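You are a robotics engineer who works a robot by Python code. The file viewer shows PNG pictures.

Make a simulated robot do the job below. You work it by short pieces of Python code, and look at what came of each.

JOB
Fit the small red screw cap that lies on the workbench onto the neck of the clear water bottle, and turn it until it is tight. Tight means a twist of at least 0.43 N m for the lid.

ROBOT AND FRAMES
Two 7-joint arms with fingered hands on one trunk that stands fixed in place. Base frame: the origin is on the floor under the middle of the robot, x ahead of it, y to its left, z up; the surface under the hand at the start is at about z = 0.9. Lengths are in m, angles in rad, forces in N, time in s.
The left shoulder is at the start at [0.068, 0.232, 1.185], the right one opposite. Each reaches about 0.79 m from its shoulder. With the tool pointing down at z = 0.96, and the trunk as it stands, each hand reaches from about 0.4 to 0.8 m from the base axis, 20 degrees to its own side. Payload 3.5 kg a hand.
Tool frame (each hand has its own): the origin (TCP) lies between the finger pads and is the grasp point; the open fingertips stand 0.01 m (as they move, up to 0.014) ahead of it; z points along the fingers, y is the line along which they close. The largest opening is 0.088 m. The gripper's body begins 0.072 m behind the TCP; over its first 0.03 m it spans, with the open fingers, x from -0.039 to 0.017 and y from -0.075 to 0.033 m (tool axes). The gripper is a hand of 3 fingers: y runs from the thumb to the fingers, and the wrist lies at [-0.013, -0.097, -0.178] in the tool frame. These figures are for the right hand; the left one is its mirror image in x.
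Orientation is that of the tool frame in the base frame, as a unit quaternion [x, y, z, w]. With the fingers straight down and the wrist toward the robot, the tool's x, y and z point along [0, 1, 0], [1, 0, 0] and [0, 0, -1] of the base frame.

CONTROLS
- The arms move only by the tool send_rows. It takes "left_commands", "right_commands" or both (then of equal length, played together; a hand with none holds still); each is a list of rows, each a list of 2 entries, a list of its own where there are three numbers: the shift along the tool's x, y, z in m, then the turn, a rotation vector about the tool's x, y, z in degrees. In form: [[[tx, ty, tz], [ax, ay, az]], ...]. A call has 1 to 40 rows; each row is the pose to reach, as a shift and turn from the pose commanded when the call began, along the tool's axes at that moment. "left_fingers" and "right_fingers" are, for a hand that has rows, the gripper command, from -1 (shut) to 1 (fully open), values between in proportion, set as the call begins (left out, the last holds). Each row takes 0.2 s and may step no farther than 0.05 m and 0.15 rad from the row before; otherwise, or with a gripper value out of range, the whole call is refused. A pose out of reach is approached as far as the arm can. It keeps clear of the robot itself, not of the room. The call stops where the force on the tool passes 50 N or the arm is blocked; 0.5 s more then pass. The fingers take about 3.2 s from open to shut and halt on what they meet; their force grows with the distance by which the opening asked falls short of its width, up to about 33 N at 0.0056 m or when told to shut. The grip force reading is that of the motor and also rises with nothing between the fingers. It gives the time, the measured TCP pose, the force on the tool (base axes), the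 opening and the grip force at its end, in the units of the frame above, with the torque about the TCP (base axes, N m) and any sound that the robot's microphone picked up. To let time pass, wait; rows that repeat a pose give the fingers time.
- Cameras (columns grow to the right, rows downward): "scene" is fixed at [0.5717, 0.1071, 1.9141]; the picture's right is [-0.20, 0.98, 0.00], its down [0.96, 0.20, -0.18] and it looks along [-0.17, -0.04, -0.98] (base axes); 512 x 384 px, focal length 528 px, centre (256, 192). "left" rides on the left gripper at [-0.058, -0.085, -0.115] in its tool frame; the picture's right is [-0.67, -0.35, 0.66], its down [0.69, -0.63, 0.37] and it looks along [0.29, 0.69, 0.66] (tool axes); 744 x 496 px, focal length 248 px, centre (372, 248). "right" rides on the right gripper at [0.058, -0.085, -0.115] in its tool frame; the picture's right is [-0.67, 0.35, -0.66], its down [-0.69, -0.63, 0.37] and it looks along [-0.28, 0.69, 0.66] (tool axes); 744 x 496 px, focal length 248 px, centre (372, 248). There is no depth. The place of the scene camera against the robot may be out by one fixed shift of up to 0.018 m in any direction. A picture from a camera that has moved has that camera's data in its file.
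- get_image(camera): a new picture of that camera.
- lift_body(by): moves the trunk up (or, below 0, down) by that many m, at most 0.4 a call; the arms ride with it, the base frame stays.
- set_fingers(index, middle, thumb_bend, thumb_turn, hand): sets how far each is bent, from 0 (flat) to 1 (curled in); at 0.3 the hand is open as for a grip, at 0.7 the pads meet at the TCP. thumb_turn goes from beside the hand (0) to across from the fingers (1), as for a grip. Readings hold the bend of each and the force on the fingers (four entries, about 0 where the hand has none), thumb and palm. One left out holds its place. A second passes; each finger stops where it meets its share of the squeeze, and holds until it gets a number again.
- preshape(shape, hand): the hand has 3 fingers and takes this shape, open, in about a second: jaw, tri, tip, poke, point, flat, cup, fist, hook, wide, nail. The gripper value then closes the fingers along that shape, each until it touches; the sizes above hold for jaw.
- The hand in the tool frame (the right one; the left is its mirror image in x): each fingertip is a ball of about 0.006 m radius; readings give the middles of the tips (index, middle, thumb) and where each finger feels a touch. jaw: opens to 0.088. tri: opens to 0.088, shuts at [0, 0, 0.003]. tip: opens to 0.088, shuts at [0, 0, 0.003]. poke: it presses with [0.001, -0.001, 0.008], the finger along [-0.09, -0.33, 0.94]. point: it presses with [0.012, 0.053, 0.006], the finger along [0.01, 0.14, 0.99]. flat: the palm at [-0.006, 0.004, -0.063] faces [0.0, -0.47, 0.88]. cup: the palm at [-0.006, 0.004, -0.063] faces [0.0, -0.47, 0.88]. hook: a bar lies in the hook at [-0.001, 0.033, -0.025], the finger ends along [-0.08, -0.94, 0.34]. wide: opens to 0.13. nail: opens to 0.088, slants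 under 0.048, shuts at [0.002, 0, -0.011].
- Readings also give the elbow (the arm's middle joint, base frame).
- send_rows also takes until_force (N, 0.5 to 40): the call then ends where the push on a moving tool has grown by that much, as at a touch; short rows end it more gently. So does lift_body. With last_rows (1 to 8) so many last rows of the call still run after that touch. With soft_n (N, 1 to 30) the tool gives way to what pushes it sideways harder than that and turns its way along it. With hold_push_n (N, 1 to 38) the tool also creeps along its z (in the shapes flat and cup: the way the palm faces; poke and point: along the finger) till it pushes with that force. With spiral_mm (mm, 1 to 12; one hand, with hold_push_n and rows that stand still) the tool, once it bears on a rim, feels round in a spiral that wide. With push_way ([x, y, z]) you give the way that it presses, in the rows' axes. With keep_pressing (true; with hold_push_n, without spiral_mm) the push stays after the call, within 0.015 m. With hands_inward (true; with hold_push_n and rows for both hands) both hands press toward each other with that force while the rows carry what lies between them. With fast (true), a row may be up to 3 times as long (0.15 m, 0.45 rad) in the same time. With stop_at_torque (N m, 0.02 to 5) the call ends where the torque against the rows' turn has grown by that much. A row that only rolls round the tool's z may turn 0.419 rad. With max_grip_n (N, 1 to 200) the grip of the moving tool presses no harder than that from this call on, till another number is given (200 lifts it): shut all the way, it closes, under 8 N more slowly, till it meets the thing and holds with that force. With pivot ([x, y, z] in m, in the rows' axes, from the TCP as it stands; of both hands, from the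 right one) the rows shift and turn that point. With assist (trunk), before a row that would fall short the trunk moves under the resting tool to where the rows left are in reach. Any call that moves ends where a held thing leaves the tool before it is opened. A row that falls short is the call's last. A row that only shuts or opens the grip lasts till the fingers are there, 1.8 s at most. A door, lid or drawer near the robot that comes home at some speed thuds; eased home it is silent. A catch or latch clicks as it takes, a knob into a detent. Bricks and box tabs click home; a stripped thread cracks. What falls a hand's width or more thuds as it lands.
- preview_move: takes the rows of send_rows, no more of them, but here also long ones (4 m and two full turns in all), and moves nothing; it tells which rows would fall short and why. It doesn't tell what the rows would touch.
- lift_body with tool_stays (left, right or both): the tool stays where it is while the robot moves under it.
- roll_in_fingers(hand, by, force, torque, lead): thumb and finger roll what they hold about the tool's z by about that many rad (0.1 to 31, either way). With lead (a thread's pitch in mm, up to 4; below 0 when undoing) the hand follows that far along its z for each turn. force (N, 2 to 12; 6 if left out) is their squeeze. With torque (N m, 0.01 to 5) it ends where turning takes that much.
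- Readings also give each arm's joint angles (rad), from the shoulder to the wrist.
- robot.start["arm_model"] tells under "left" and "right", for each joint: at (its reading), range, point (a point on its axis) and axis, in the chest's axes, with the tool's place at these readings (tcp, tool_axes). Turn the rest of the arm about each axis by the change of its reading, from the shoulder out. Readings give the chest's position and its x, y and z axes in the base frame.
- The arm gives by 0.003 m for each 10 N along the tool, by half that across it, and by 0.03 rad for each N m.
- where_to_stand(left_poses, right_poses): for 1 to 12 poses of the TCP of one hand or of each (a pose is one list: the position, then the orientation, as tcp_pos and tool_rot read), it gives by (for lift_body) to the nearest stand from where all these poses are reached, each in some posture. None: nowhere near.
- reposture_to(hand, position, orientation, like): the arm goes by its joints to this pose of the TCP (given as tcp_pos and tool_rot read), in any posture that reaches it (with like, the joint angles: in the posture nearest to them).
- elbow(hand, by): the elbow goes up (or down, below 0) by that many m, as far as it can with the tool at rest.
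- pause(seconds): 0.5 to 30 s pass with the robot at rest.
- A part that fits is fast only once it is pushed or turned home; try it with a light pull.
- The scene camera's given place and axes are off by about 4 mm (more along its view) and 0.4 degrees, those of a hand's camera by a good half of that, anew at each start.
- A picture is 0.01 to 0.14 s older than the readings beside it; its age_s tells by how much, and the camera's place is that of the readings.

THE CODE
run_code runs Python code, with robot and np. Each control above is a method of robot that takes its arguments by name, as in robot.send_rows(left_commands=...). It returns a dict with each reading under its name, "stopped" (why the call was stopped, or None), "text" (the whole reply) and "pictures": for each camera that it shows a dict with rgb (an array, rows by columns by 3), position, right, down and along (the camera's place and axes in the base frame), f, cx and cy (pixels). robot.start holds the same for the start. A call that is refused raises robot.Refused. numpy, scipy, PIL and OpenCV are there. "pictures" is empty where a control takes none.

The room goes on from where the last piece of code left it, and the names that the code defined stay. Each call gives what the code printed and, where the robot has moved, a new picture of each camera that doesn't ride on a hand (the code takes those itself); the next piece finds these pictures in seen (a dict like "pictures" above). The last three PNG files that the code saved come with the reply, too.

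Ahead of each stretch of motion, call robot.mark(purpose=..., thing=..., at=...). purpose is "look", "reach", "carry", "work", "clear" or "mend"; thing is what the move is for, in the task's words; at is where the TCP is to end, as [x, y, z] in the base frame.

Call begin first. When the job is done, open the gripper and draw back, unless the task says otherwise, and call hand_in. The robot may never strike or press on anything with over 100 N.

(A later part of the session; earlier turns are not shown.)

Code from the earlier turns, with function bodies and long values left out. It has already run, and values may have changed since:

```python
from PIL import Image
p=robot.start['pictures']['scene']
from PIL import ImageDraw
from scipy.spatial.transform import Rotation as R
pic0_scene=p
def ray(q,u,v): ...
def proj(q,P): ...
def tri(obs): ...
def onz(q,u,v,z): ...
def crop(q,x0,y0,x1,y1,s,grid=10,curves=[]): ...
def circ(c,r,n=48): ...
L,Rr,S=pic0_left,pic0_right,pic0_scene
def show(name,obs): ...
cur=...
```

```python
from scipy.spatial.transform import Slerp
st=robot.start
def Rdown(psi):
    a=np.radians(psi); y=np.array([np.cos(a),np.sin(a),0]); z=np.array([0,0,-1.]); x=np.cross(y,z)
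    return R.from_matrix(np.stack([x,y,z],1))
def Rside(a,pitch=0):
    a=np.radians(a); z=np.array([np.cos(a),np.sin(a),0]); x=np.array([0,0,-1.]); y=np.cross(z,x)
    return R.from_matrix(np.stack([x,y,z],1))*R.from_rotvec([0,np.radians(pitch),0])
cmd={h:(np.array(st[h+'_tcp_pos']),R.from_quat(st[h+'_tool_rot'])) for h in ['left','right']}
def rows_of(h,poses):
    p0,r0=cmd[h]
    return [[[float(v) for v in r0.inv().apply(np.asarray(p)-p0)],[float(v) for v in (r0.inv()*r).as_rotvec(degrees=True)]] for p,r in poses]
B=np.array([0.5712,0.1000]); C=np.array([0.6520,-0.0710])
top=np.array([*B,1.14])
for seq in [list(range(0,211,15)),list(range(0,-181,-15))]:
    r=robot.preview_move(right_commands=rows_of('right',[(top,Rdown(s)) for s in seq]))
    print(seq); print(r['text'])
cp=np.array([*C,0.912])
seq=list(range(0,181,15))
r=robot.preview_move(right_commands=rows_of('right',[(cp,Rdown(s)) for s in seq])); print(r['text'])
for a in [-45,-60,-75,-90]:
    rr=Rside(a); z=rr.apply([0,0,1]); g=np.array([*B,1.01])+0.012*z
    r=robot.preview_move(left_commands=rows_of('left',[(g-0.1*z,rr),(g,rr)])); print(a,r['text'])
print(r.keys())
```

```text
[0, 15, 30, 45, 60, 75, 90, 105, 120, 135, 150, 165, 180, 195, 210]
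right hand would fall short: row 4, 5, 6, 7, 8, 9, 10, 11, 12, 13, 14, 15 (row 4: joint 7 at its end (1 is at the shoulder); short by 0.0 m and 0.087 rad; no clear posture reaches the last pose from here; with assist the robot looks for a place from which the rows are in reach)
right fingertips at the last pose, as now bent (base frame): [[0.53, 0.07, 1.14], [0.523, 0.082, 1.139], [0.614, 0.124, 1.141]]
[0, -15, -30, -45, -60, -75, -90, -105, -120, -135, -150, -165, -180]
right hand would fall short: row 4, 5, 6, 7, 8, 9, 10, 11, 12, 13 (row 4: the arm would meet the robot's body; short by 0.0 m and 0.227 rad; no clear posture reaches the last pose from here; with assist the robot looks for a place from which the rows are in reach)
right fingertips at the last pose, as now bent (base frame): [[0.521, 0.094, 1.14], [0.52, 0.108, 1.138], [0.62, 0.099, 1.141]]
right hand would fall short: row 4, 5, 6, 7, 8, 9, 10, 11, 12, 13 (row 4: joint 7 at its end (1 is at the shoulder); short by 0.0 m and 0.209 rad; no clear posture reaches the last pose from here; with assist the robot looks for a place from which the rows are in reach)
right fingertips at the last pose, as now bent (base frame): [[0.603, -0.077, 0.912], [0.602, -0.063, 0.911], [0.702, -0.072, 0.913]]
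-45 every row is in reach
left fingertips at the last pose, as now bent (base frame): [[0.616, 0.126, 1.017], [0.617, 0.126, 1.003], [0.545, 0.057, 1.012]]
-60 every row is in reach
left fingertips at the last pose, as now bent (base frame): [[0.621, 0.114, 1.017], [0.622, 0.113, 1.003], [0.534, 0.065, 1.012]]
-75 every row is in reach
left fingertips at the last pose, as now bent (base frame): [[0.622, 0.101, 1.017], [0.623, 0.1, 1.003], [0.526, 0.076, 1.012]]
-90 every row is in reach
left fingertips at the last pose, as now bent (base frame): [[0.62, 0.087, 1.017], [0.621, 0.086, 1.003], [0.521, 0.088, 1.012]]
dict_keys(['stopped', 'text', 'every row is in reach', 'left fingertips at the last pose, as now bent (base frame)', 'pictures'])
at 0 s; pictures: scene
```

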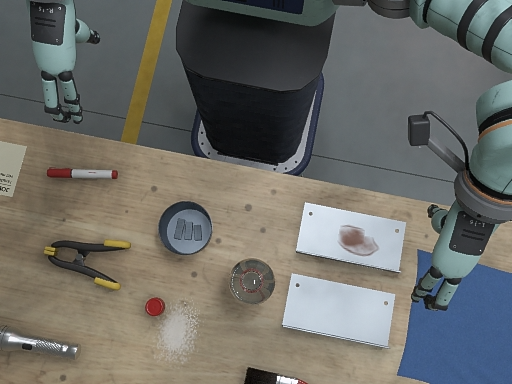

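```python
from scipy.optimize import least_squares
AM=st['arm_model']
chest_p=np.array(st['chest position']); chest_R=np.array(st['chest axes']).T
def rotm(a,t):
    K=np.array([[0,-a[2],a[1]],[a[2],0,-a[0]],[-a[1],a[0],0]])
    return np.eye(3)+np.sin(t)*K+(1-np.cos(t))*K@K
def fk(h,q,cp_=None,cR=None):
    cp_=chest_p if cp_ is None else cp_; cR=chest_R if cR is None else cR
    m=AM[h]; Rm=cR.copy(); t=cp_.copy(); pts=[];axs=[]
    for i in range(7):
        a=np.array(m['axis'][i]);a=a/np.linalg.norm(a);pt=np.array(m['point'][i])
        pts.append(Rm@pt+t);axs.append(Rm@a)
        Ri=rotm(a,q[i]-m['at'][i])
        t=t+Rm@(pt-Ri@pt);Rm=Rm@Ri
    return Rm@np.array(m['tcp'])+t,Rm@np.array(m['tool_axes']).T,np.array(pts),np.array(axs)
np.set_printoptions(precision=4,suppress=True,linewidth=160)
for h in ['left','right']:
    P,Rm,pts,axs=fk(h,st[h+'_joint angles']);print(h,P,st[h+'_tcp_pos']);print(Rm);print(pts);print(axs)
    print('in tool', (pts-P)@Rm, axs@Rm)
def ik(h,P,Rt,q0,cp_=None,w=0.01,margin=0.03,cR=None):
    rg=np.array(AM[h]['range']);lo=rg[:,0]+margin;hi=rg[:,1]-margin
    Rt=Rt.as_matrix();q0=np.clip(q0,lo+1e-4,hi-1e-4)
    def f(q):
        p_,Rm,_,_=fk(h,q,cp_,cR)
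        return np.r_[(p_-P)*5,R.from_matrix(Rm@Rt.T).as_rotvec(),w*(q-q0)]
    def J(q):
        p_,Rm,pts,axs=fk(h,q,cp_,cR)
        return np.r_[5*np.cross(axs,p_-pts).T,axs.T,w*np.eye(7)]
    s=least_squares(f,q0,jac=J,bounds=(lo,hi),max_nfev=60)
    return s.x,np.linalg.norm(s.fun[:6])
rng=np.random.default_rng(0)
import time;t0=time.time()
rg=np.array(AM['right']['range'])
for psi in range(-60,181,30):
    sols=[]
    for k in range(25):
        q,e=ik('right',top,Rdown(psi),rng.uniform(rg[:,0],rg[:,1]),w=0.003)
        if e<2e-3: sols.append(q)
    print('psi',psi,len(sols))
    sols.sort(key=lambda q:(q[5]>0,fk('right',q)[2][3][2]))
    for q in sols[::max(1,len(sols)//6)]: print('   ',np.round(q,2),np.round(fk('right',q)[2][3],2))
print(time.time()-t0)
```

```text
left [0.5018 0.2907 1.3256] [0.5034, 0.2896, 1.3235]
[[-0.0022  1.      0.001 ]
 [ 1.      0.0022 -0.0013]
 [-0.0013  0.001  -1.    ]]
[[0.0471 0.173  1.1603]
 [0.0687 0.2324 1.1837]
 [0.1166 0.3013 1.217 ]
 [0.2423 0.444  1.3124]
 [0.304  0.4148 1.3799]
 [0.4046 0.3034 1.5034]
 [0.4378 0.3034 1.4594]]
[[-0.0358 -0.9553 -0.2933]
 [-0.2492 -0.2757  0.9284]
 [-0.5305 -0.763  -0.3691]
 [ 0.6979 -0.1461 -0.7012]
 [-0.5179  0.5732 -0.635 ]
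 [-0.9829 -0.1435 -0.1155]
 [-0.6026 -0.0003  0.798 ]]
in tool [[-0.1165 -0.4551  0.1651]
 [-0.0571 -0.4333  0.1415]
 [ 0.0116 -0.3852  0.1082]
 [ 0.1539 -0.2592  0.0128]
 [ 0.1245 -0.1975 -0.0546]
 [ 0.0127 -0.097  -0.1779]
 [ 0.0126 -0.0638 -0.1339]] [[-0.9549 -0.0382  0.2946]
 [-0.2764 -0.2489 -0.9282]
 [-0.7613 -0.5326  0.3696]
 [-0.1467  0.6968  0.7021]
 [ 0.5752 -0.5173  0.6337]
 [-0.1411 -0.9833  0.1147]
 [-0.     -0.6018 -0.7986]]
right [ 0.3778 -0.1381  1.339 ] [0.381, -0.1376, 1.3378]
[[-0.0013  1.      0.0008]
 [ 1.      0.0013  0.0009]
 [ 0.0009  0.0008 -1.    ]]
[[ 0.0471 -0.173   1.1602]
 [ 0.0642 -0.2301  1.1917]
 [ 0.1066 -0.2879  1.2467]
 [ 0.2147 -0.4008  1.3911]
 [ 0.2464 -0.3287  1.4458]
 [ 0.2808 -0.1511  1.5168]
 [ 0.3139 -0.151   1.4728]]
[[ 0.0358 -0.9554  0.2933]
 [ 0.6665 -0.1959 -0.7193]
 [ 0.4687 -0.6403  0.6086]
 [-0.823  -0.0659  0.5643]
 [ 0.1768  0.9141  0.3648]
 [ 0.0149  0.7893 -0.6139]
 [ 0.6024  0.0016 -0.7982]]
in tool [[-0.0347 -0.3308  0.1785]
 [-0.0918 -0.3138  0.147 ]
 [-0.1496 -0.2714  0.092 ]
 [-0.2625 -0.1634 -0.0524]
 [-0.1904 -0.1315 -0.1071]
 [-0.0127 -0.0968 -0.1778]
 [-0.0127 -0.0637 -0.1339]] [[-0.9551  0.0348 -0.2941]
 [-0.1974  0.6657  0.7196]
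 [-0.6403  0.4683 -0.6088]
 [-0.0643 -0.8226 -0.5649]
 [ 0.9142  0.1783 -0.3638]
 [ 0.7887  0.0155  0.6146]
 [ 0.      0.6018  0.7986]]
psi -60 0
psi -30 15
    [ 1.8  -0.37  0.23  0.71  0.35 -2.42  1.91] [ 0.3  -0.03  1.18]
    [ 1.81 -0.37  0.23  0.71  0.35 -2.42  1.91] [ 0.3  -0.03  1.18]
    [ 2.01  0.05 -1.1   0.72  1.78 -2.24  2.29] [ 0.33 -0.1   1.25]
    [ 2.15  0.1  -1.48  0.73  2.06 -2.01  2.21] [ 0.32 -0.1   1.28]
    [ 2.37  0.05 -2.07  0.72  2.53 -1.67  2.01] [ 0.29 -0.08  1.32]
    [ 2.07  0.08 -1.26  0.72 -2.73  2.15 -2.37] [ 0.33 -0.1   1.27]
    [ 2.35  0.06 -2.01  0.72 -1.7   1.7  -2.14] [ 0.29 -0.08  1.32]
    [ 2.38  0.04 -2.09  0.72 -1.59  1.66 -2.13] [ 0.29 -0.08  1.32]
psi 0 13
    [ 1.61 -0.37  0.19  1.06  0.44 -2.3   1.3 ] [ 0.3  -0.05  1.13]
    [ 1.61 -0.37  0.19  1.06  0.44 -2.3   1.3 ] [ 0.3  -0.05  1.13]
    [ 1.61 -0.37  0.19  1.06  0.44 -2.3   1.3 ] [ 0.3  -0.05  1.13]
    [ 1.61 -0.14 -0.22  1.06  0.96 -2.37  1.6 ] [ 0.34 -0.09  1.14]
    [ 2.14  0.33 -1.52  1.08  1.93 -1.57  1.71] [ 0.34 -0.16  1.31]
    [ 1.61 -0.37  0.19  1.06  1.9   2.3   2.76] [ 0.3  -0.05  1.13]
    [ 2.54  0.18 -2.3   1.07 -1.1   1.02 -2.34] [ 0.27 -0.11  1.38]
psi 30 12
    [ 1.58 -0.37  0.34  1.14  0.59 -2.22  0.73] [ 0.31 -0.05  1.12]
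    [ 1.91  0.41 -1.17  1.16  1.77 -1.5   1.11] [ 0.36 -0.21  1.26]
    [ 2.18  0.46 -1.66  1.16  2.08 -1.12  0.99] [ 0.33 -0.2   1.33]
    [ 2.14  0.46 -1.6   1.16 -1.74  1.17 -2.77] [ 0.34 -0.2   1.32]
    [ 2.4   0.39 -2.06  1.16 -1.13  0.85 -2.82] [ 0.3  -0.17  1.37]
    [ 2.51  0.3  -2.3   1.15 -0.73  0.72 -2.97] [ 0.28 -0.14  1.38]
psi 60 15
    [ 1.59 -0.13  0.11  1.    1.21 -2.17  0.41] [ 0.34 -0.11  1.14]
    [ 1.69 -0.37  0.66  1.    0.71 -2.25  0.19] [ 0.31 -0.05  1.15]
    [ 1.7  -0.37  0.66  1.    0.71 -2.25  0.19] [ 0.31 -0.05  1.15]
    [ 1.63  0.15 -0.43  1.    1.6  -1.87  0.48] [ 0.36 -0.17  1.17]
    [ 2.05  0.46 -1.5   1.02  2.36 -1.14  0.21] [ 0.35 -0.21  1.29]
    [ 1.7  -0.37  0.66  1.    2.24  2.25  1.72] [ 0.31 -0.05  1.15]
    [ 2.47 -0.37  2.48  1.    1.31  1.58  1.55] [ 0.25 -0.01  1.29]
    [ 2.29  0.42 -2.01  1.01 -0.72  0.92  2.56] [ 0.32 -0.18  1.34]
psi 90 14
    [ 1.87  0.19 -0.8   0.52  2.27 -1.77 -0.28] [ 0.36 -0.15  1.23]
    [ 2.16  0.23 -2.04  0.52 -2.83 -1.47 -0.64] [ 0.34 -0.14  1.29]
    [ 2.16  0.23 -2.04  0.52 -2.83 -1.47 -0.64] [ 0.34 -0.14  1.29]
    [ 2.2   0.2  -2.25  0.52 -2.59 -1.47 -0.7 ] [ 0.33 -0.13  1.3 ]
    [ 1.82 -0.11  0.45  0.51  2.83  2.18  1.41] [ 0.34 -0.1   1.21]
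    [ 2.25 -0.14  2.54  0.51  1.08  1.85  1.19] [ 0.31 -0.08  1.28]
    [ 2.1   0.26 -1.79  0.52 -0.82  1.5   1.71] [ 0.34 -0.15  1.28]
psi 120 0
psi 150 0
psi 180 0
4.810179948806763
at 0 s; pictures: none, as the robot has not moved
```

```python
from scipy.special import comb
last=dict(st)
def upd(r,quiet=False):
    global last
    last={**last,**r}
    for h in ['left','right']:
        if h+'_tcp_pos' in r: cmd[h]=(np.array(r[h+'_tcp_pos']),R.from_quat(r[h+'_tool_rot']))
    if not quiet: print(r['text'])
    return r
def ease(n,ramp=0.3):
    t=np.linspace(0,1,2001); v=np.minimum(1,np.minimum(t,1-t)/ramp); v=np.sin(v*np.pi/2)
    s=np.cumsum(v); s=(s-s[0])/(s[-1]-s[0]); return np.interp(np.arange(1,n+1)/n,t,s)
def bez(h,ctrl,r1,n,rot_span=(0,1),ramp=0.3):
    p0,r0=cmd[h]; P=np.array([p0]+[np.asarray(c,float) for c in ctrl]); k=len(P)-1
    t=np.linspace(0,1,400)[:,None]
    X=sum(comb(k,i)*t**i*(1-t)**(k-i)*P[i] for i in range(k+1))
    d=np.r_[0,np.cumsum(np.linalg.norm(np.diff(X,axis=0),axis=1))]+np.linspace(0,1e-9,400); d/=d[-1]
    sl=Slerp([0,1],R.concatenate([r0,r1])); out=[]
    for s in ease(n,ramp):
        u=np.clip((s-rot_span[0])/(rot_span[1]-rot_span[0]),0,1)
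        out.append((np.array([np.interp(s,d,X[:,j]) for j in range(3)]),sl(u)))
    return out
def steps(h,poses):
    a=[cmd[h]]+poses
    return max(np.linalg.norm(a[i+1][0]-a[i][0]) for i in range(len(poses))),max((a[i][1].inv()*a[i+1][1]).magnitude() for i in range(len(poses)))
RL=Rside(-70); zL=RL.apply([0,0,1]); ZH=1.005
preL=np.array([*B,ZH])-0.08*zL
RC=Rdown(10); preR=np.array([*C,0.965])
pl=bez('left',[preL-0.13*zL+[0,0,0.03],preL],RL,18,(0,0.92))
pr=bez('right',[[C[0]-0.01,C[1]-0.01,1.12],preR],RC,18,(0,0.9))
print(preL,preR,steps('left',pl),steps('right',pr))
print(robot.preview_move(left_commands=rows_of('left',pl),right_commands=rows_of('right',pr))['text'])
for h,pp in [('left',pl),('right',pr)]:
    q=np.array(st[h+'_joint angles'])
    for i,(P,r_) in enumerate(pp):
        q,e=ik(h,P,r_,q); pts=fk(h,q)[2]
        if i%2: print(h,np.round(P,3),np.round(q,2),round(e,4),'elbow',np.round(pts[3],2),'wrist',np.round(pts[5],2))
```

```text
[0.5438 0.1752 1.005 ] [ 0.652 -0.071  0.965] (np.float64(0.02607370153056844), 0.1235438404369682) (np.float64(0.03385926409236821), 0.013670496888996145)
every row is in reach
left fingertips at the last pose, as now bent (base frame): [[0.59, 0.191, 1.012], [0.592, 0.191, 0.998], [0.497, 0.158, 1.007]]
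right fingertips at the last pose, as now bent (base frame): [[0.699, -0.059, 0.965], [0.702, -0.072, 0.964], [0.602, -0.081, 0.966]]
left [0.503 0.29  1.309] [ 1.86  1.37 -0.86  1.56  2.28 -2.1   1.4 ] 0.0 elbow [0.24 0.46 1.3 ] wrist [0.4  0.31 1.48]
left [0.503 0.29  1.269] [ 1.64  1.49 -0.77  1.7   2.2  -1.8   1.37] 0.0001 elbow [0.21 0.49 1.27] wrist [0.4  0.34 1.43]
left [0.504 0.287 1.218] [ 1.35  1.65 -0.7   1.86  2.11 -1.32  1.3 ] 0.0001 elbow [0.16 0.51 1.25] wrist [0.39 0.37 1.36]
left [0.506 0.281 1.166] [ 1.09  1.78 -0.73  1.99  2.03 -0.79  1.2 ] 0.0001 elbow [0.13 0.52 1.25] wrist [0.38 0.39 1.28]
left [0.51  0.27  1.116] [ 0.9   1.78 -0.8   2.06  1.91 -0.31  1.13] 0.0001 elbow [0.12 0.53 1.23] wrist [0.38 0.4  1.2 ]
left [0.517 0.251 1.068] [ 0.93  1.69 -1.07  2.07  1.91  0.12  0.93] 0.0007 elbow [0.14 0.53 1.21] wrist [0.37 0.39 1.11]
left [0.527 0.22  1.029] [ 0.8   1.48 -1.07  2.02  1.79  0.41  0.89] 0.0 elbow [0.17 0.52 1.15] wrist [0.38 0.36 1.03]
left [0.539 0.188 1.009] [ 0.78  1.31 -1.09  1.96  1.79  0.52  0.8 ] 0.0 elbow [0.19 0.5  1.1 ] wrist [0.39 0.32 1.  ]
left [0.544 0.175 1.005] [ 0.81  1.27 -1.11  1.94  1.85  0.53  0.73] 0.0 elbow [0.2 0.5 1.1] wrist [0.39 0.31 0.99]
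right [ 0.396 -0.134  1.326] [ 2.36  1.22 -1.23  1.85 -2.07  2.14 -2.7 ] 0.0 elbow [ 0.23 -0.4   1.38] wrist [ 0.3  -0.15  1.5 ]
right [ 0.434 -0.126  1.292] [ 2.25  1.18 -1.23  1.84 -2.11  2.02 -2.65] 0.0 elbow [ 0.25 -0.39  1.37] wrist [ 0.34 -0.14  1.47]
right [ 0.481 -0.115  1.247] [ 2.12  1.12 -1.24  1.8  -2.16  1.87 -2.61] 0.0 elbow [ 0.28 -0.39  1.34] wrist [ 0.39 -0.13  1.43]
right [ 0.528 -0.105  1.199] [ 1.99  1.04 -1.27  1.73 -2.21  1.74 -2.59] 0.0 elbow [ 0.3  -0.37  1.31] wrist [ 0.43 -0.13  1.38]
right [ 0.57  -0.095  1.148] [ 1.88  0.95 -1.29  1.62 -2.26  1.6  -2.59] 0.0 elbow [ 0.33 -0.36  1.28] wrist [ 0.48 -0.12  1.33]
right [ 0.608 -0.085  1.092] [ 1.78  0.85 -1.31  1.5  -2.3   1.47 -2.6 ] 0.0 elbow [ 0.34 -0.34  1.25] wrist [ 0.51 -0.11  1.27]
right [ 0.637 -0.077  1.033] [ 1.67  0.75 -1.32  1.36 -2.33  1.33 -2.6 ] 0.0 elbow [ 0.36 -0.32  1.21] wrist [ 0.54 -0.11  1.21]
right [ 0.65  -0.072  0.984] [ 1.59  0.68 -1.33  1.28 -2.37  1.24 -2.59] 0.0 elbow [ 0.36 -0.31  1.18] wrist [ 0.56 -0.1   1.16]
right [ 0.652 -0.071  0.965] [ 1.56  0.66 -1.34  1.26 -2.38  1.21 -2.57] 0.0 elbow [ 0.36 -0.31  1.17] wrist [ 0.56 -0.1   1.14]
at 0 s; pictures: scene
```

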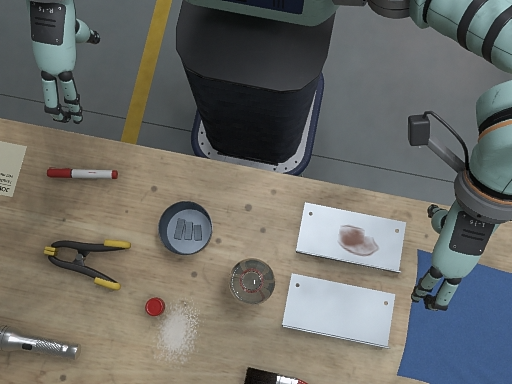

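```python
robot.mark(purpose='reach',thing='clear water bottle',at=[float(v) for v in preL])
upd(robot.preshape(shape='wide',hand='left'),True)
robot.mark(purpose='reach',thing='small red screw cap (right hand) and clear water bottle (left hand)',at=[float(v) for v in preR])
pl=bez('left',[preL-0.13*zL+[0,0,0.03],preL],RL,18,(0,0.92))
pr=bez('right',[[C[0]-0.01,C[1]-0.01,1.12],preR],RC,18,(0,0.9))
r=upd(robot.send_rows(left_commands=rows_of('left',pl),right_commands=rows_of('right',pr),right_fingers=0.25))
def snap(save=True):
    out={c:robot.get_image(camera=c)['pictures'][c] for c in ['left','right','scene']}
    if save:
        for c in out:
            im=Image.fromarray(out[c]['rgb']); k=3 if c=='scene' else 2
            im.resize((im.width*k,im.height*k),Image.LANCZOS).save(c+'.png')
    out['state']=dict(last)
    return out
s1=snap()
```

```text
clock: 5.7
left_tcp_pos: [0.5441, 0.176, 1.0088]
left_tool_rot: [0.405, 0.579, -0.406, 0.579]
left_force: [-0.1, -0.6, -0.3]
left_ft_torque: [-0.02, 0.03, 0.01]
left_gripper_width: 0.1295
left_finger_force: 0.0
left_shape: wide
left_bend: [0.13, 0.15, 0.0, 1.0]
left_finger forces: [0.1, 0.1, 0.0, 0.0, 0.0, 0.0]
left_fingertips: [[-0.0048, 0.0705, -0.0121], [0.0088, 0.0717, -0.0111], [0.0004, -0.0709, -0.0132]]
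left_joint angles: [0.325, 0.819, -0.312, 1.937, 0.873, -0.232, 1.67]
left_elbow: [0.1386, 0.4479, 0.96]
right_tcp_pos: [0.6511, -0.0728, 0.9693]
right_tool_rot: [0.642, 0.767, 0.002, 0.001]
right_force: [-0.6, -0.7, 0.4]
right_ft_torque: [0.0, 0.02, 0.01]
right_gripper_width: 0.0541
right_finger_force: 0.0
right_shape: jaw
right_bend: [0.45, 0.45, 0.46, 0.99]
right_finger forces: [0.1, 0.0, 0.0, 0.0, 0.1, 0.0]
right_fingertips: [[0.0052, 0.0329, 0.0046], [-0.0086, 0.0336, 0.0022], [-0.0002, -0.0347, 0.0019]]
right_joint angles: [1.578, 0.677, -1.353, 1.285, -2.375, 1.203, -2.555]
right_elbow: [0.3611, -0.3115, 1.176]
left joints allow a turn about the tool's z of: [6.283, -2.269]
right joints allow a turn about the tool's z of: [1.222, -0.349]
trunk travel left (down, up): [-0.241, 0.213]
chest position: [0.0099, 0.0, 1.1645]
chest axes: [[0.9922, -0.0001, -0.1244], [0.0, 1.0, -0.0007], [0.1244, 0.0007, 0.9922]]
at 6 s; pictures: scene, left.png, right.png, scene.png
```

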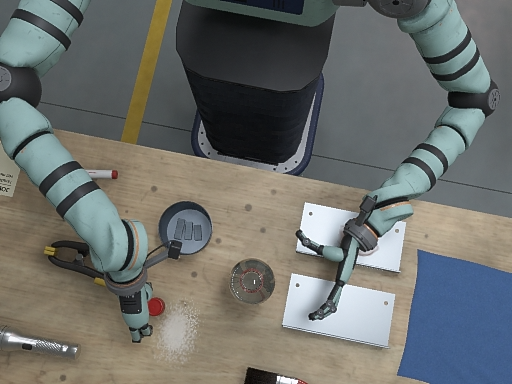

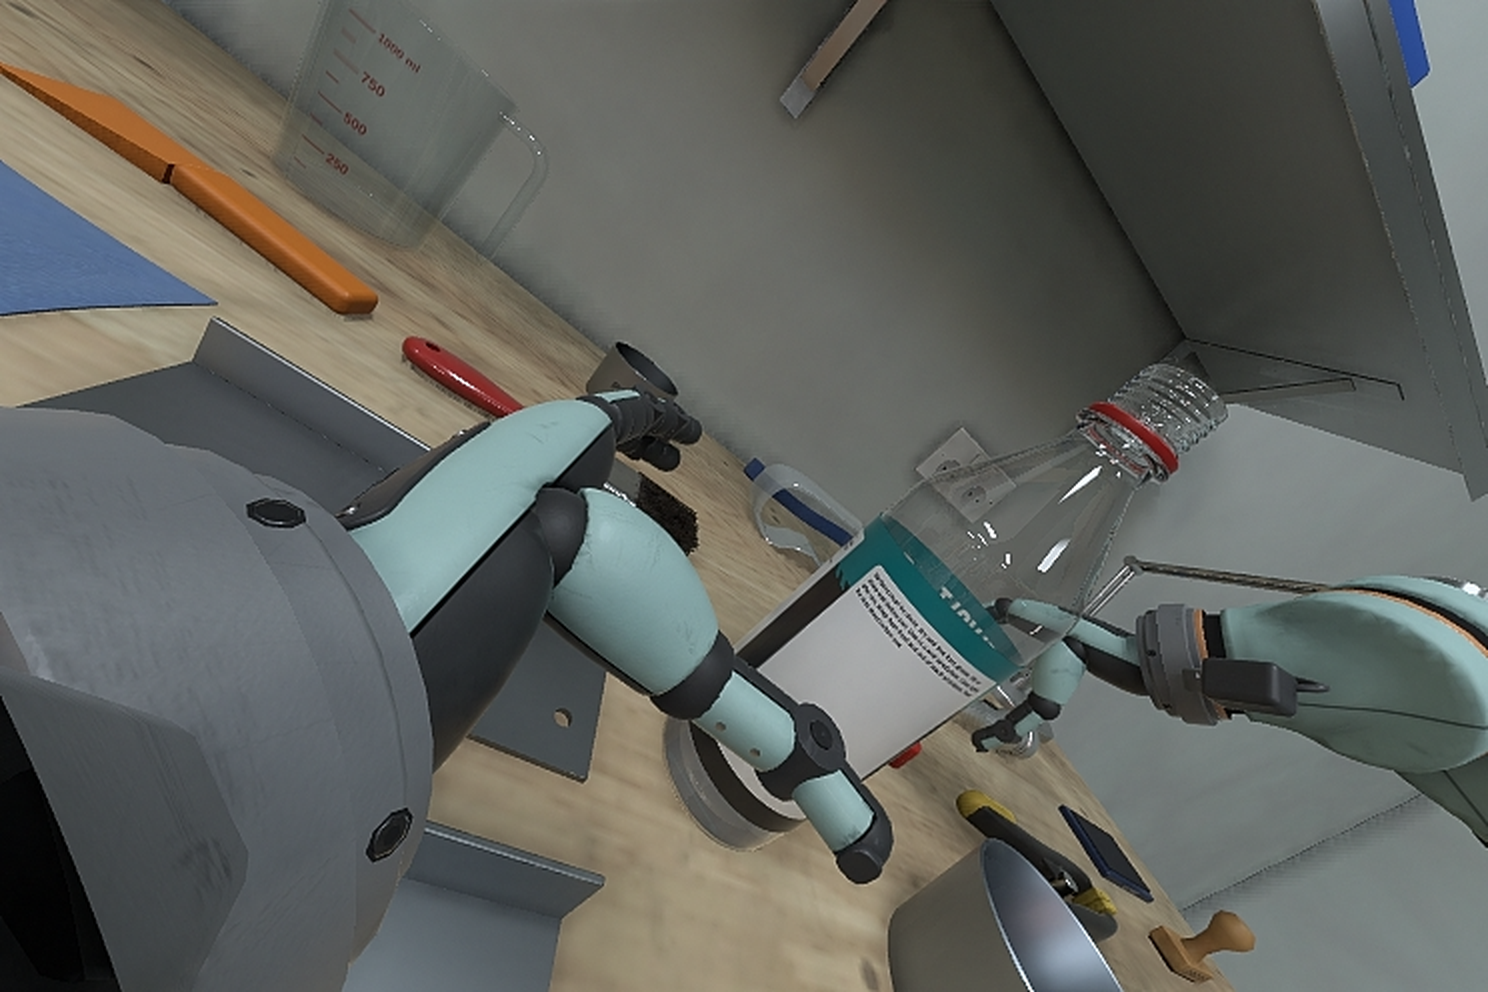

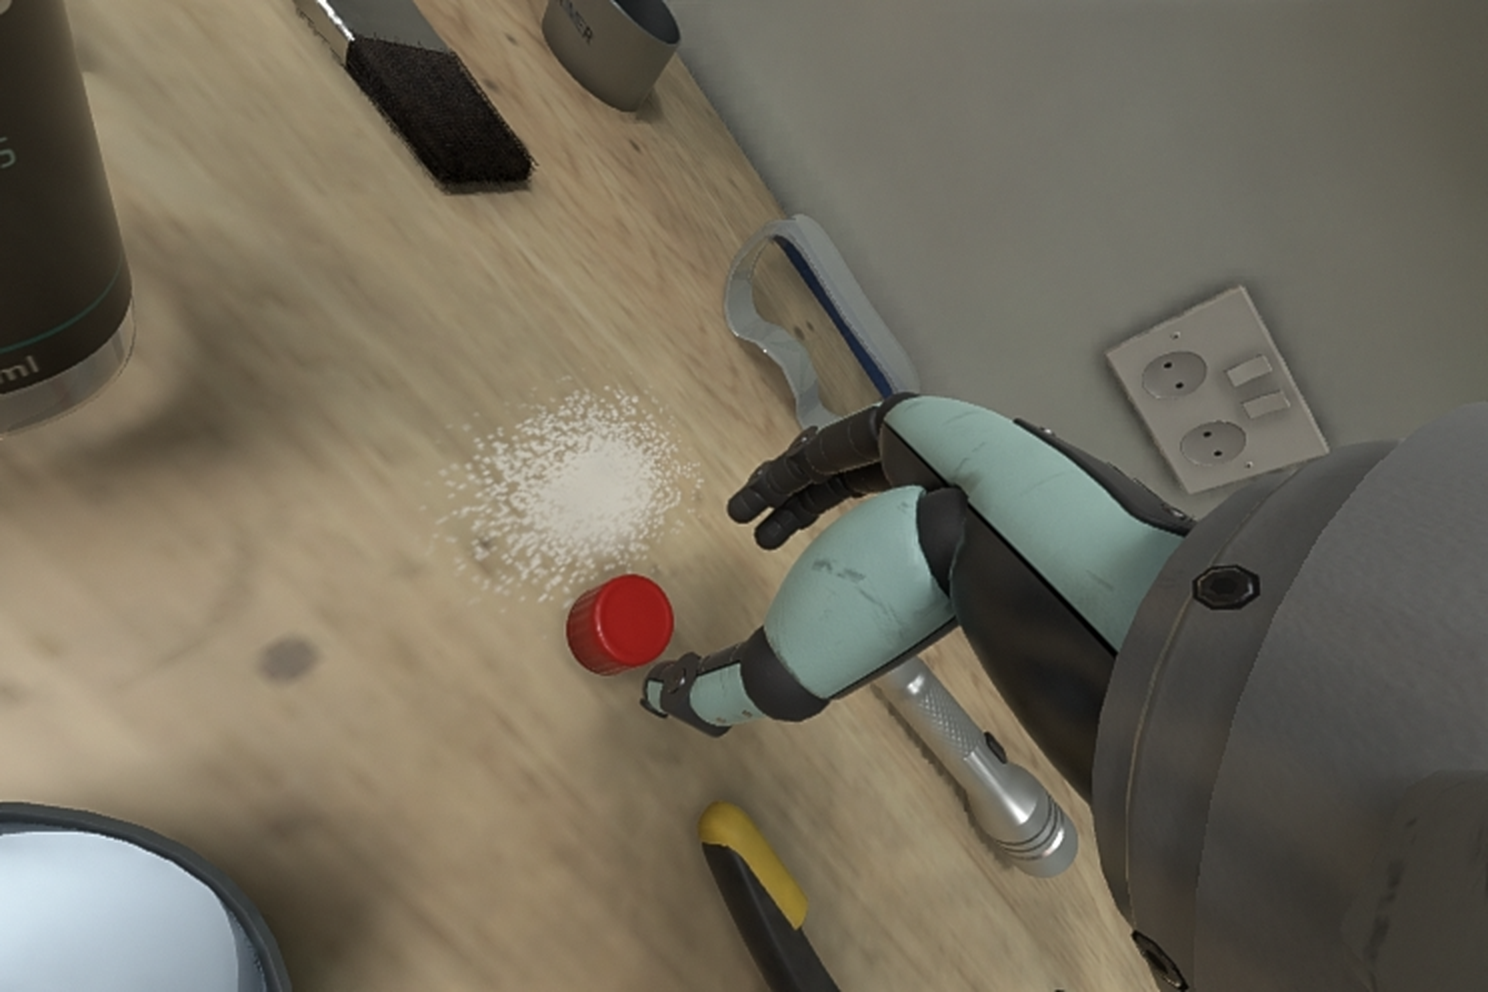

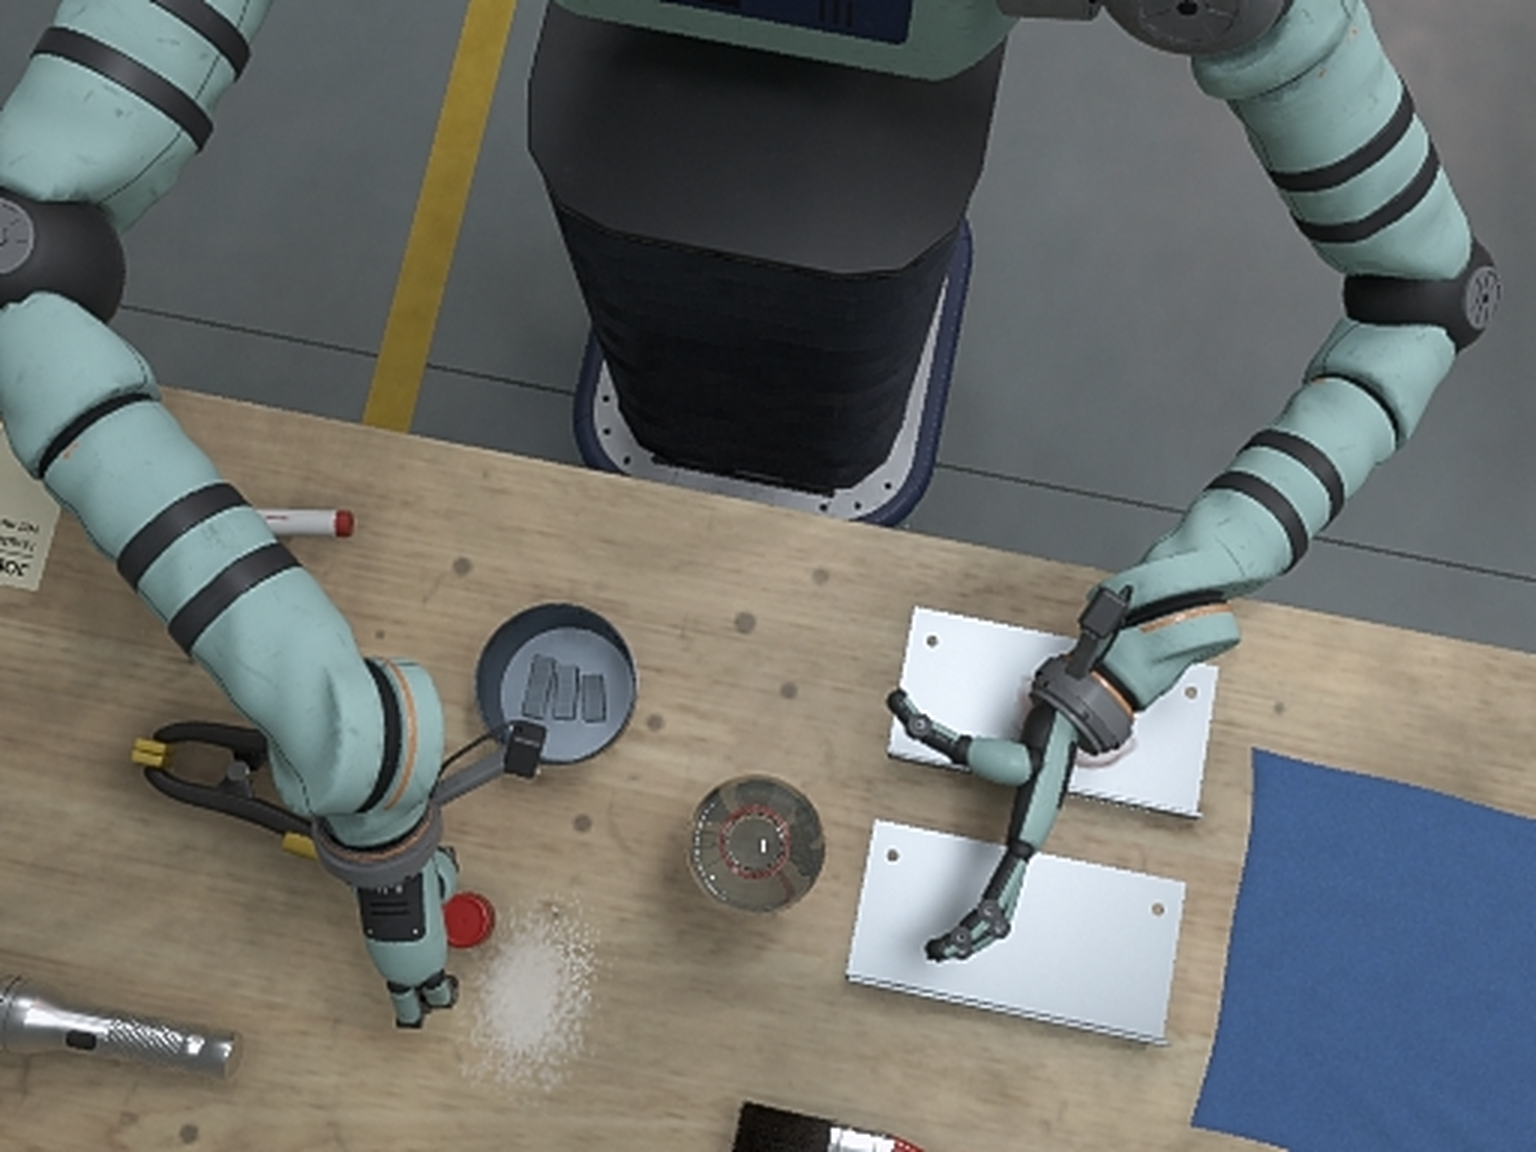

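```python
for h,q0_ in [('left',pic0_left),('right',pic0_right)]:
    for q,s in [(q0_,st),(s1[h],last)]:
        Rt=R.from_quat(s[h+'_tool_rot']); print(h,Rt.inv().apply(q['position']-s[h+'_tcp_pos']),Rt.inv().apply(q['along']))
print(robot.get_image(camera='left')['text'])
def tips(h,s=None):
    s=s or last
    return np.array(s[h+'_tcp_pos'])+R.from_quat(s[h+'_tool_rot']).apply(np.array(s[h+'_fingertips']))
cur=[(circ([*B,1.141],0.014),'cyan'),(circ([*B,1.118],0.0172),'lime'),(circ([*B,1.040],0.0372,90),'magenta'),(circ([*B,0.898],0.037,90),'yellow'),
(circ([*C,0.9185],0.0165),'cyan'),(circ([*C,0.898],0.0165),'lime'),(tips('left'),'red'),(tips('right'),'yellow')]
crop(s1['left'],290,170,630,450,4,20,curves=cur).save('a.png')
crop(s1['right'],270,230,410,370,8,curves=cur).save('b.png')
crop(s1['scene'],220,190,400,330,7,curves=cur).save('c.png')
```

```text
left [-0.0573 -0.0842 -0.1154] [0.2862 0.694  0.6607]
left [-0.0574 -0.0863 -0.1143] [0.2843 0.696  0.6592]
right [ 0.058  -0.0852 -0.1137] [-0.2866  0.6964  0.6579]
right [ 0.0589 -0.0846 -0.113 ] [-0.286   0.6936  0.6612]
taken
at 6 s; pictures: a.png, b.png, c.png
```

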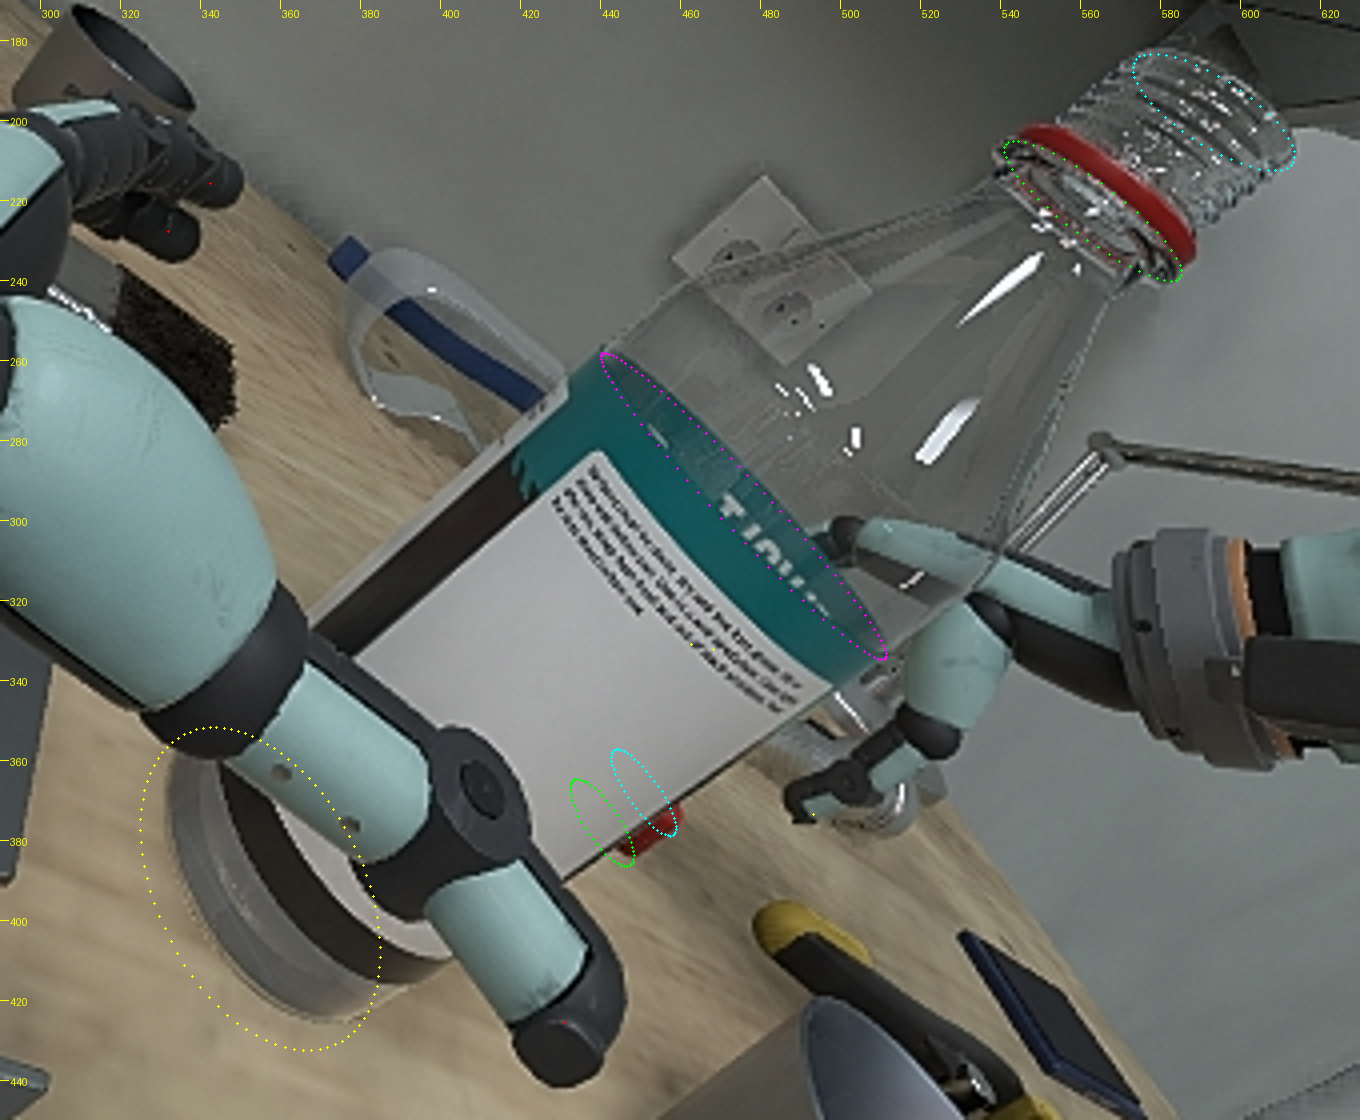

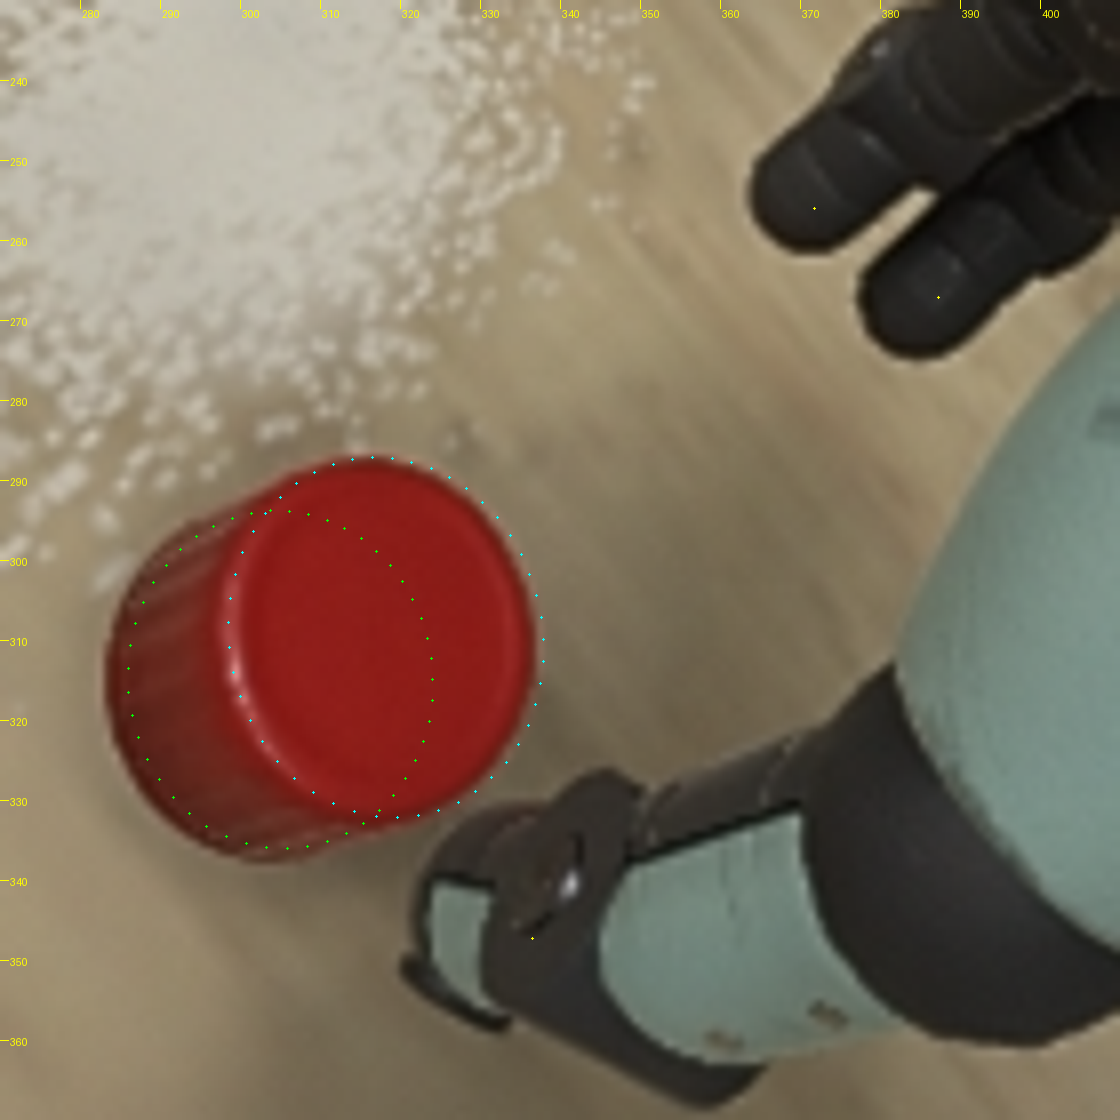

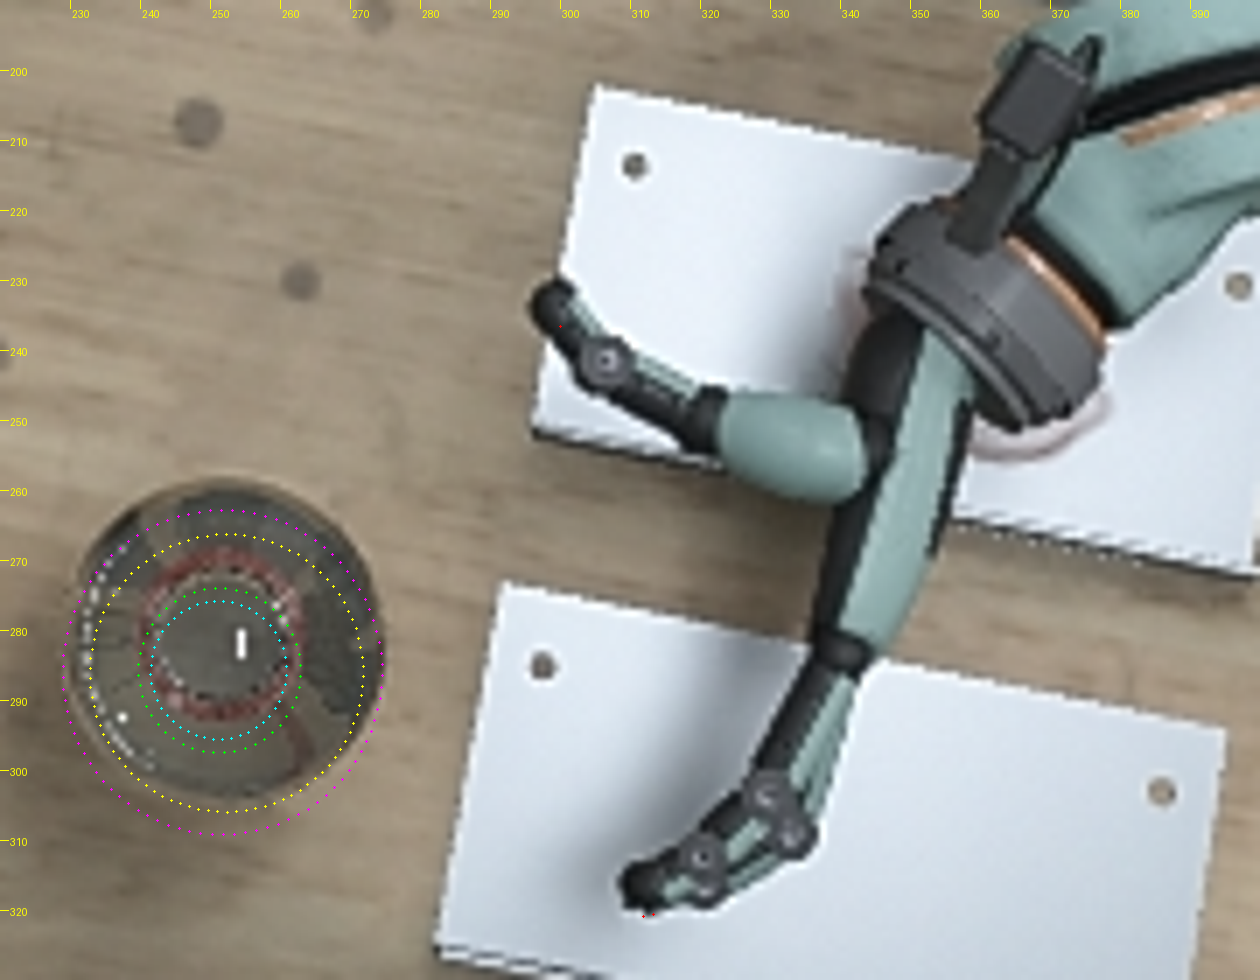

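```python
views={'L0':(pic0_left,'left'),'R0':(pic0_right,'right'),'S':(pic0_scene,'scene'),'L1':(s1['left'],'left'),'R1':(s1['right'],'right')}
LM={
'knot':({'L0':(659.4,202.9),'S':(194,274.5),'R1':(144.3,329.5),'R0':(231.2,238.4)},'t'),
'knot2':({'L0':(731,303.5),'R0':(128.5,259),'S':(248.3,207.5)},'t'),
'knot3':({'L0':(668,299),'R0':(131.5,230.5),'S':(262.8,230.3)},'t'),
'knot4':({'S':(185.3,304.7),'R1':(242,273)},'t'),
'knot5':({'R0':(234,118.1),'R1':(256,19.5)},'t'),
'knot6':({'R0':(266,134),'R1':(319,73.5)},'t'),
'hole2':({'L0':(560,289),'R0':(138,171),'S':(297.5,285),'L1':(281.5,358.5)},''),
'hole':({'L0':(648,364.5),'R0':(44.5,209.5),'S':(310.7,213.6)},''),
'cap':({'L0':(645.4,149.75),'R0':(275.75,233.4),'S':(153.9,307.3),'R1':(316.9,309.7)},''),
'ring':({'L0':(589.5,185.9),'R0':(205.1,127.75),'S':(251.75,280.6),'L1':(290+1107/4,170+196/4)},''),
'top':({'L0':(587.6,174.4),'R0':(207.75,116.5),'S':(251.75,280.6),'L1':(290+1219/4,170+106/4)},''),
}
TL=tips('left');TR=tips('right')
KN=[('L1',TL[0],(290+213/4,170+180/4)),('L1',TL[1],(290+169/4,170+232/4)),('R1',TR[0],(270+810/8,230+195/8)),('R1',TR[1],(270+918/8,230+300/8)),('S',TL[0],(220+644/7,190+885/7)),('S',TL[2],(220+557/7,190+308/7))]
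def corr(q,d):
    M=np.stack([q['right'],q['down'],q['along']],1); M2=M@R.from_rotvec(d[3:]).as_matrix()
    return {**q,'position':q['position']+M@d[:3],'right':M2[:,0],'down':M2[:,1],'along':M2[:,2]}
def BA():
    names=list(LM); vn=list(views); cams=['left','right','scene']
    X0=np.array([tri([(views[v][0],*uv) for v,uv in LM[n][0].items()])[0] for n in names])
    def un(x): return x[:18].reshape(3,6),x[18:18+6*len(vn)].reshape(-1,6),x[18+6*len(vn):-1].reshape(-1,3),x[-1]
    def f(x):
        D,E,X,zt=un(x); V={v:corr(views[v][0],D[cams.index(views[v][1])]+E[i]) for i,v in enumerate(vn)}
        res=[(D[:2]/([0.002]*3+[0.004]*3)).ravel(),D[2]/([0.01]*3+[0.007]*3),(E/([0.0006]*3+[0.002]*3)).ravel(),[(zt-0.9)/0.004]]
        for n,P in zip(names,X):
            for v,uv in LM[n][0].items(): res.append((proj(V[v],P)-uv)/0.6)
            if LM[n][1]=='t': res.append([(P[2]-zt)/0.0002])
        res.append((X[names.index('ring'),:2]-X[names.index('top'),:2])/0.0002)
        for v,P,uv in KN: res.append((proj(V[v],P)-uv)/1.3)
        return np.concatenate(res)
    s=least_squares(f,np.r_[np.zeros(18+6*len(vn)),X0.ravel(),0.9],x_scale=0.001)
    D,E,X,zt=un(s.x); print('cost',2*s.cost,len(s.fun)-len(s.x),'table',zt);print(D)
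    for n,P in zip(names,X): print(n,P)
    return dict(zip(cams,D)),dict(zip(names,X)),zt
DC,XL,ZT=BA()
```

```text
cost 15.781727699511482 57 table 0.9007566661189648
[[-0.0001  0.0003 -0.002  -0.0018  0.0009  0.0012]
 [ 0.0008  0.0003 -0.001   0.0017 -0.001  -0.    ]
 [ 0.0001  0.0037 -0.0051 -0.0009  0.001   0.0069]]
knot [ 0.5768 -0.0126  0.9008]
knot2 [0.4307 0.0636 0.9008]
knot3 [0.4685 0.0999 0.9008]
knot4 [ 0.635  -0.0167  0.9008]
knot5 [0.8438 0.2171 0.9008]
knot6 [0.8918 0.147  0.9008]
hole2 [0.5585 0.1845 0.9053]
hole [0.4189 0.1851 0.9026]
cap [ 0.6494 -0.0702  0.9209]
ring [0.569  0.1001 1.1214]
top [0.5691 0.1001 1.1427]
at 6 s; pictures: none, as the robot has not moved
```

```python
B=XL['ring'][:2].copy(); C=XL['cap'][:2].copy()
gL=np.array([*B,1.007])+0.004*zL
gR=np.array([*C,0.9148])+RC.apply([0.0012,0,0])
robot.mark(purpose='reach',thing='small red screw cap (right hand) and clear water bottle (left hand)',at=[float(v) for v in gR])
pl=bez('left',[gL-0.04*zL,gL],RL,9); pr=bez('right',[gR+[0,0,0.03],gR],RC,9)
r=upd(robot.send_rows(left_commands=rows_of('left',pl),right_commands=rows_of('right',pr),left_fingers=0.38,right_fingers=0.08))
print(gL,gR)
s2=snap(False)
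def cam(s,c): return corr(s[c],DC[c])
cur=[(circ([*B,1.1427],0.014),'cyan'),(circ([*B,1.1214],0.0168),'lime'),(circ([*B,1.043],0.0372,90),'magenta'),(circ([*B,1.007],0.0372,90),'yellow'),
(circ([*C,0.921],0.0165),'cyan'),(circ([*C,0.9005],0.0165),'lime'),(tips('left'),'red'),(tips('right'),'yellow')]
crop(cam(s2,'left'),200,60,630,450,3,20,curves=cur).save('a.png')
crop(cam(s2,'right'),290,230,430,370,7,curves=cur).save('b.png')
crop(cam(s2,'scene'),200,200,360,330,7,curves=cur).save('c.png')
```

```text
clock: 7.7
left_tcp_pos: [0.5698, 0.0975, 1.0054]
left_tool_rot: [0.406, 0.58, -0.406, 0.579]
left_force: [0.0, 0.3, 0.0]
left_ft_torque: [0.01, 0.02, -0.01]
left_gripper_width: 0.0895
left_finger_force: 0.0
left_shape: wide
left_bend: [0.3, 0.3, 0.34, 0.97]
left_finger forces: [0.0, 0.0, 0.0, 0.1, 0.0, 0.0]
left_fingertips: [[-0.0049, 0.0502, 0.0013], [0.0089, 0.0506, 0.0027], [-0.0005, -0.051, 0.0011]]
left_joint angles: [0.431, 0.504, -0.318, 1.866, 0.717, -0.424, 1.679]
left_elbow: [0.1742, 0.3685, 0.9134]
right_tcp_pos: [0.6506, -0.0685, 0.9135]
right_tool_rot: [0.646, 0.763, 0.001, 0.0]
right_force: [0.0, -0.2, 0.2]
right_ft_torque: [0.0, 0.0, -0.01]
right_gripper_width: 0.0475
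right_finger_force: 0.0
right_shape: jaw
right_bend: [0.48, 0.48, 0.49, 1.0]
right_finger forces: [0.1, 0.1, 0.0, 0.0, 0.0, 0.1]
right_fingertips: [[0.0059, 0.0296, 0.0036], [-0.0089, 0.0299, 0.0031], [0.0001, -0.0297, 0.003]]
right_joint angles: [1.499, 0.625, -1.382, 1.248, -2.44, 1.124, -2.477]
right_elbow: [0.3591, -0.308, 1.1464]
left joints allow a turn about the tool's z of: [6.283, -2.269]
right joints allow a turn about the tool's z of: [1.222, -0.349]
trunk travel left (down, up): [-0.241, 0.213]
chest position: [0.0102, -0.0004, 1.1644]
chest axes: [[0.9922, 0.0, -0.1247], [0.0, 1.0, -0.0003], [0.1247, 0.0003, 0.9922]]
[0.5704 0.0963 1.007 ] [ 0.6492 -0.069   0.9148]
at 8 s; pictures: scene, a.png, b.png, c.png
```

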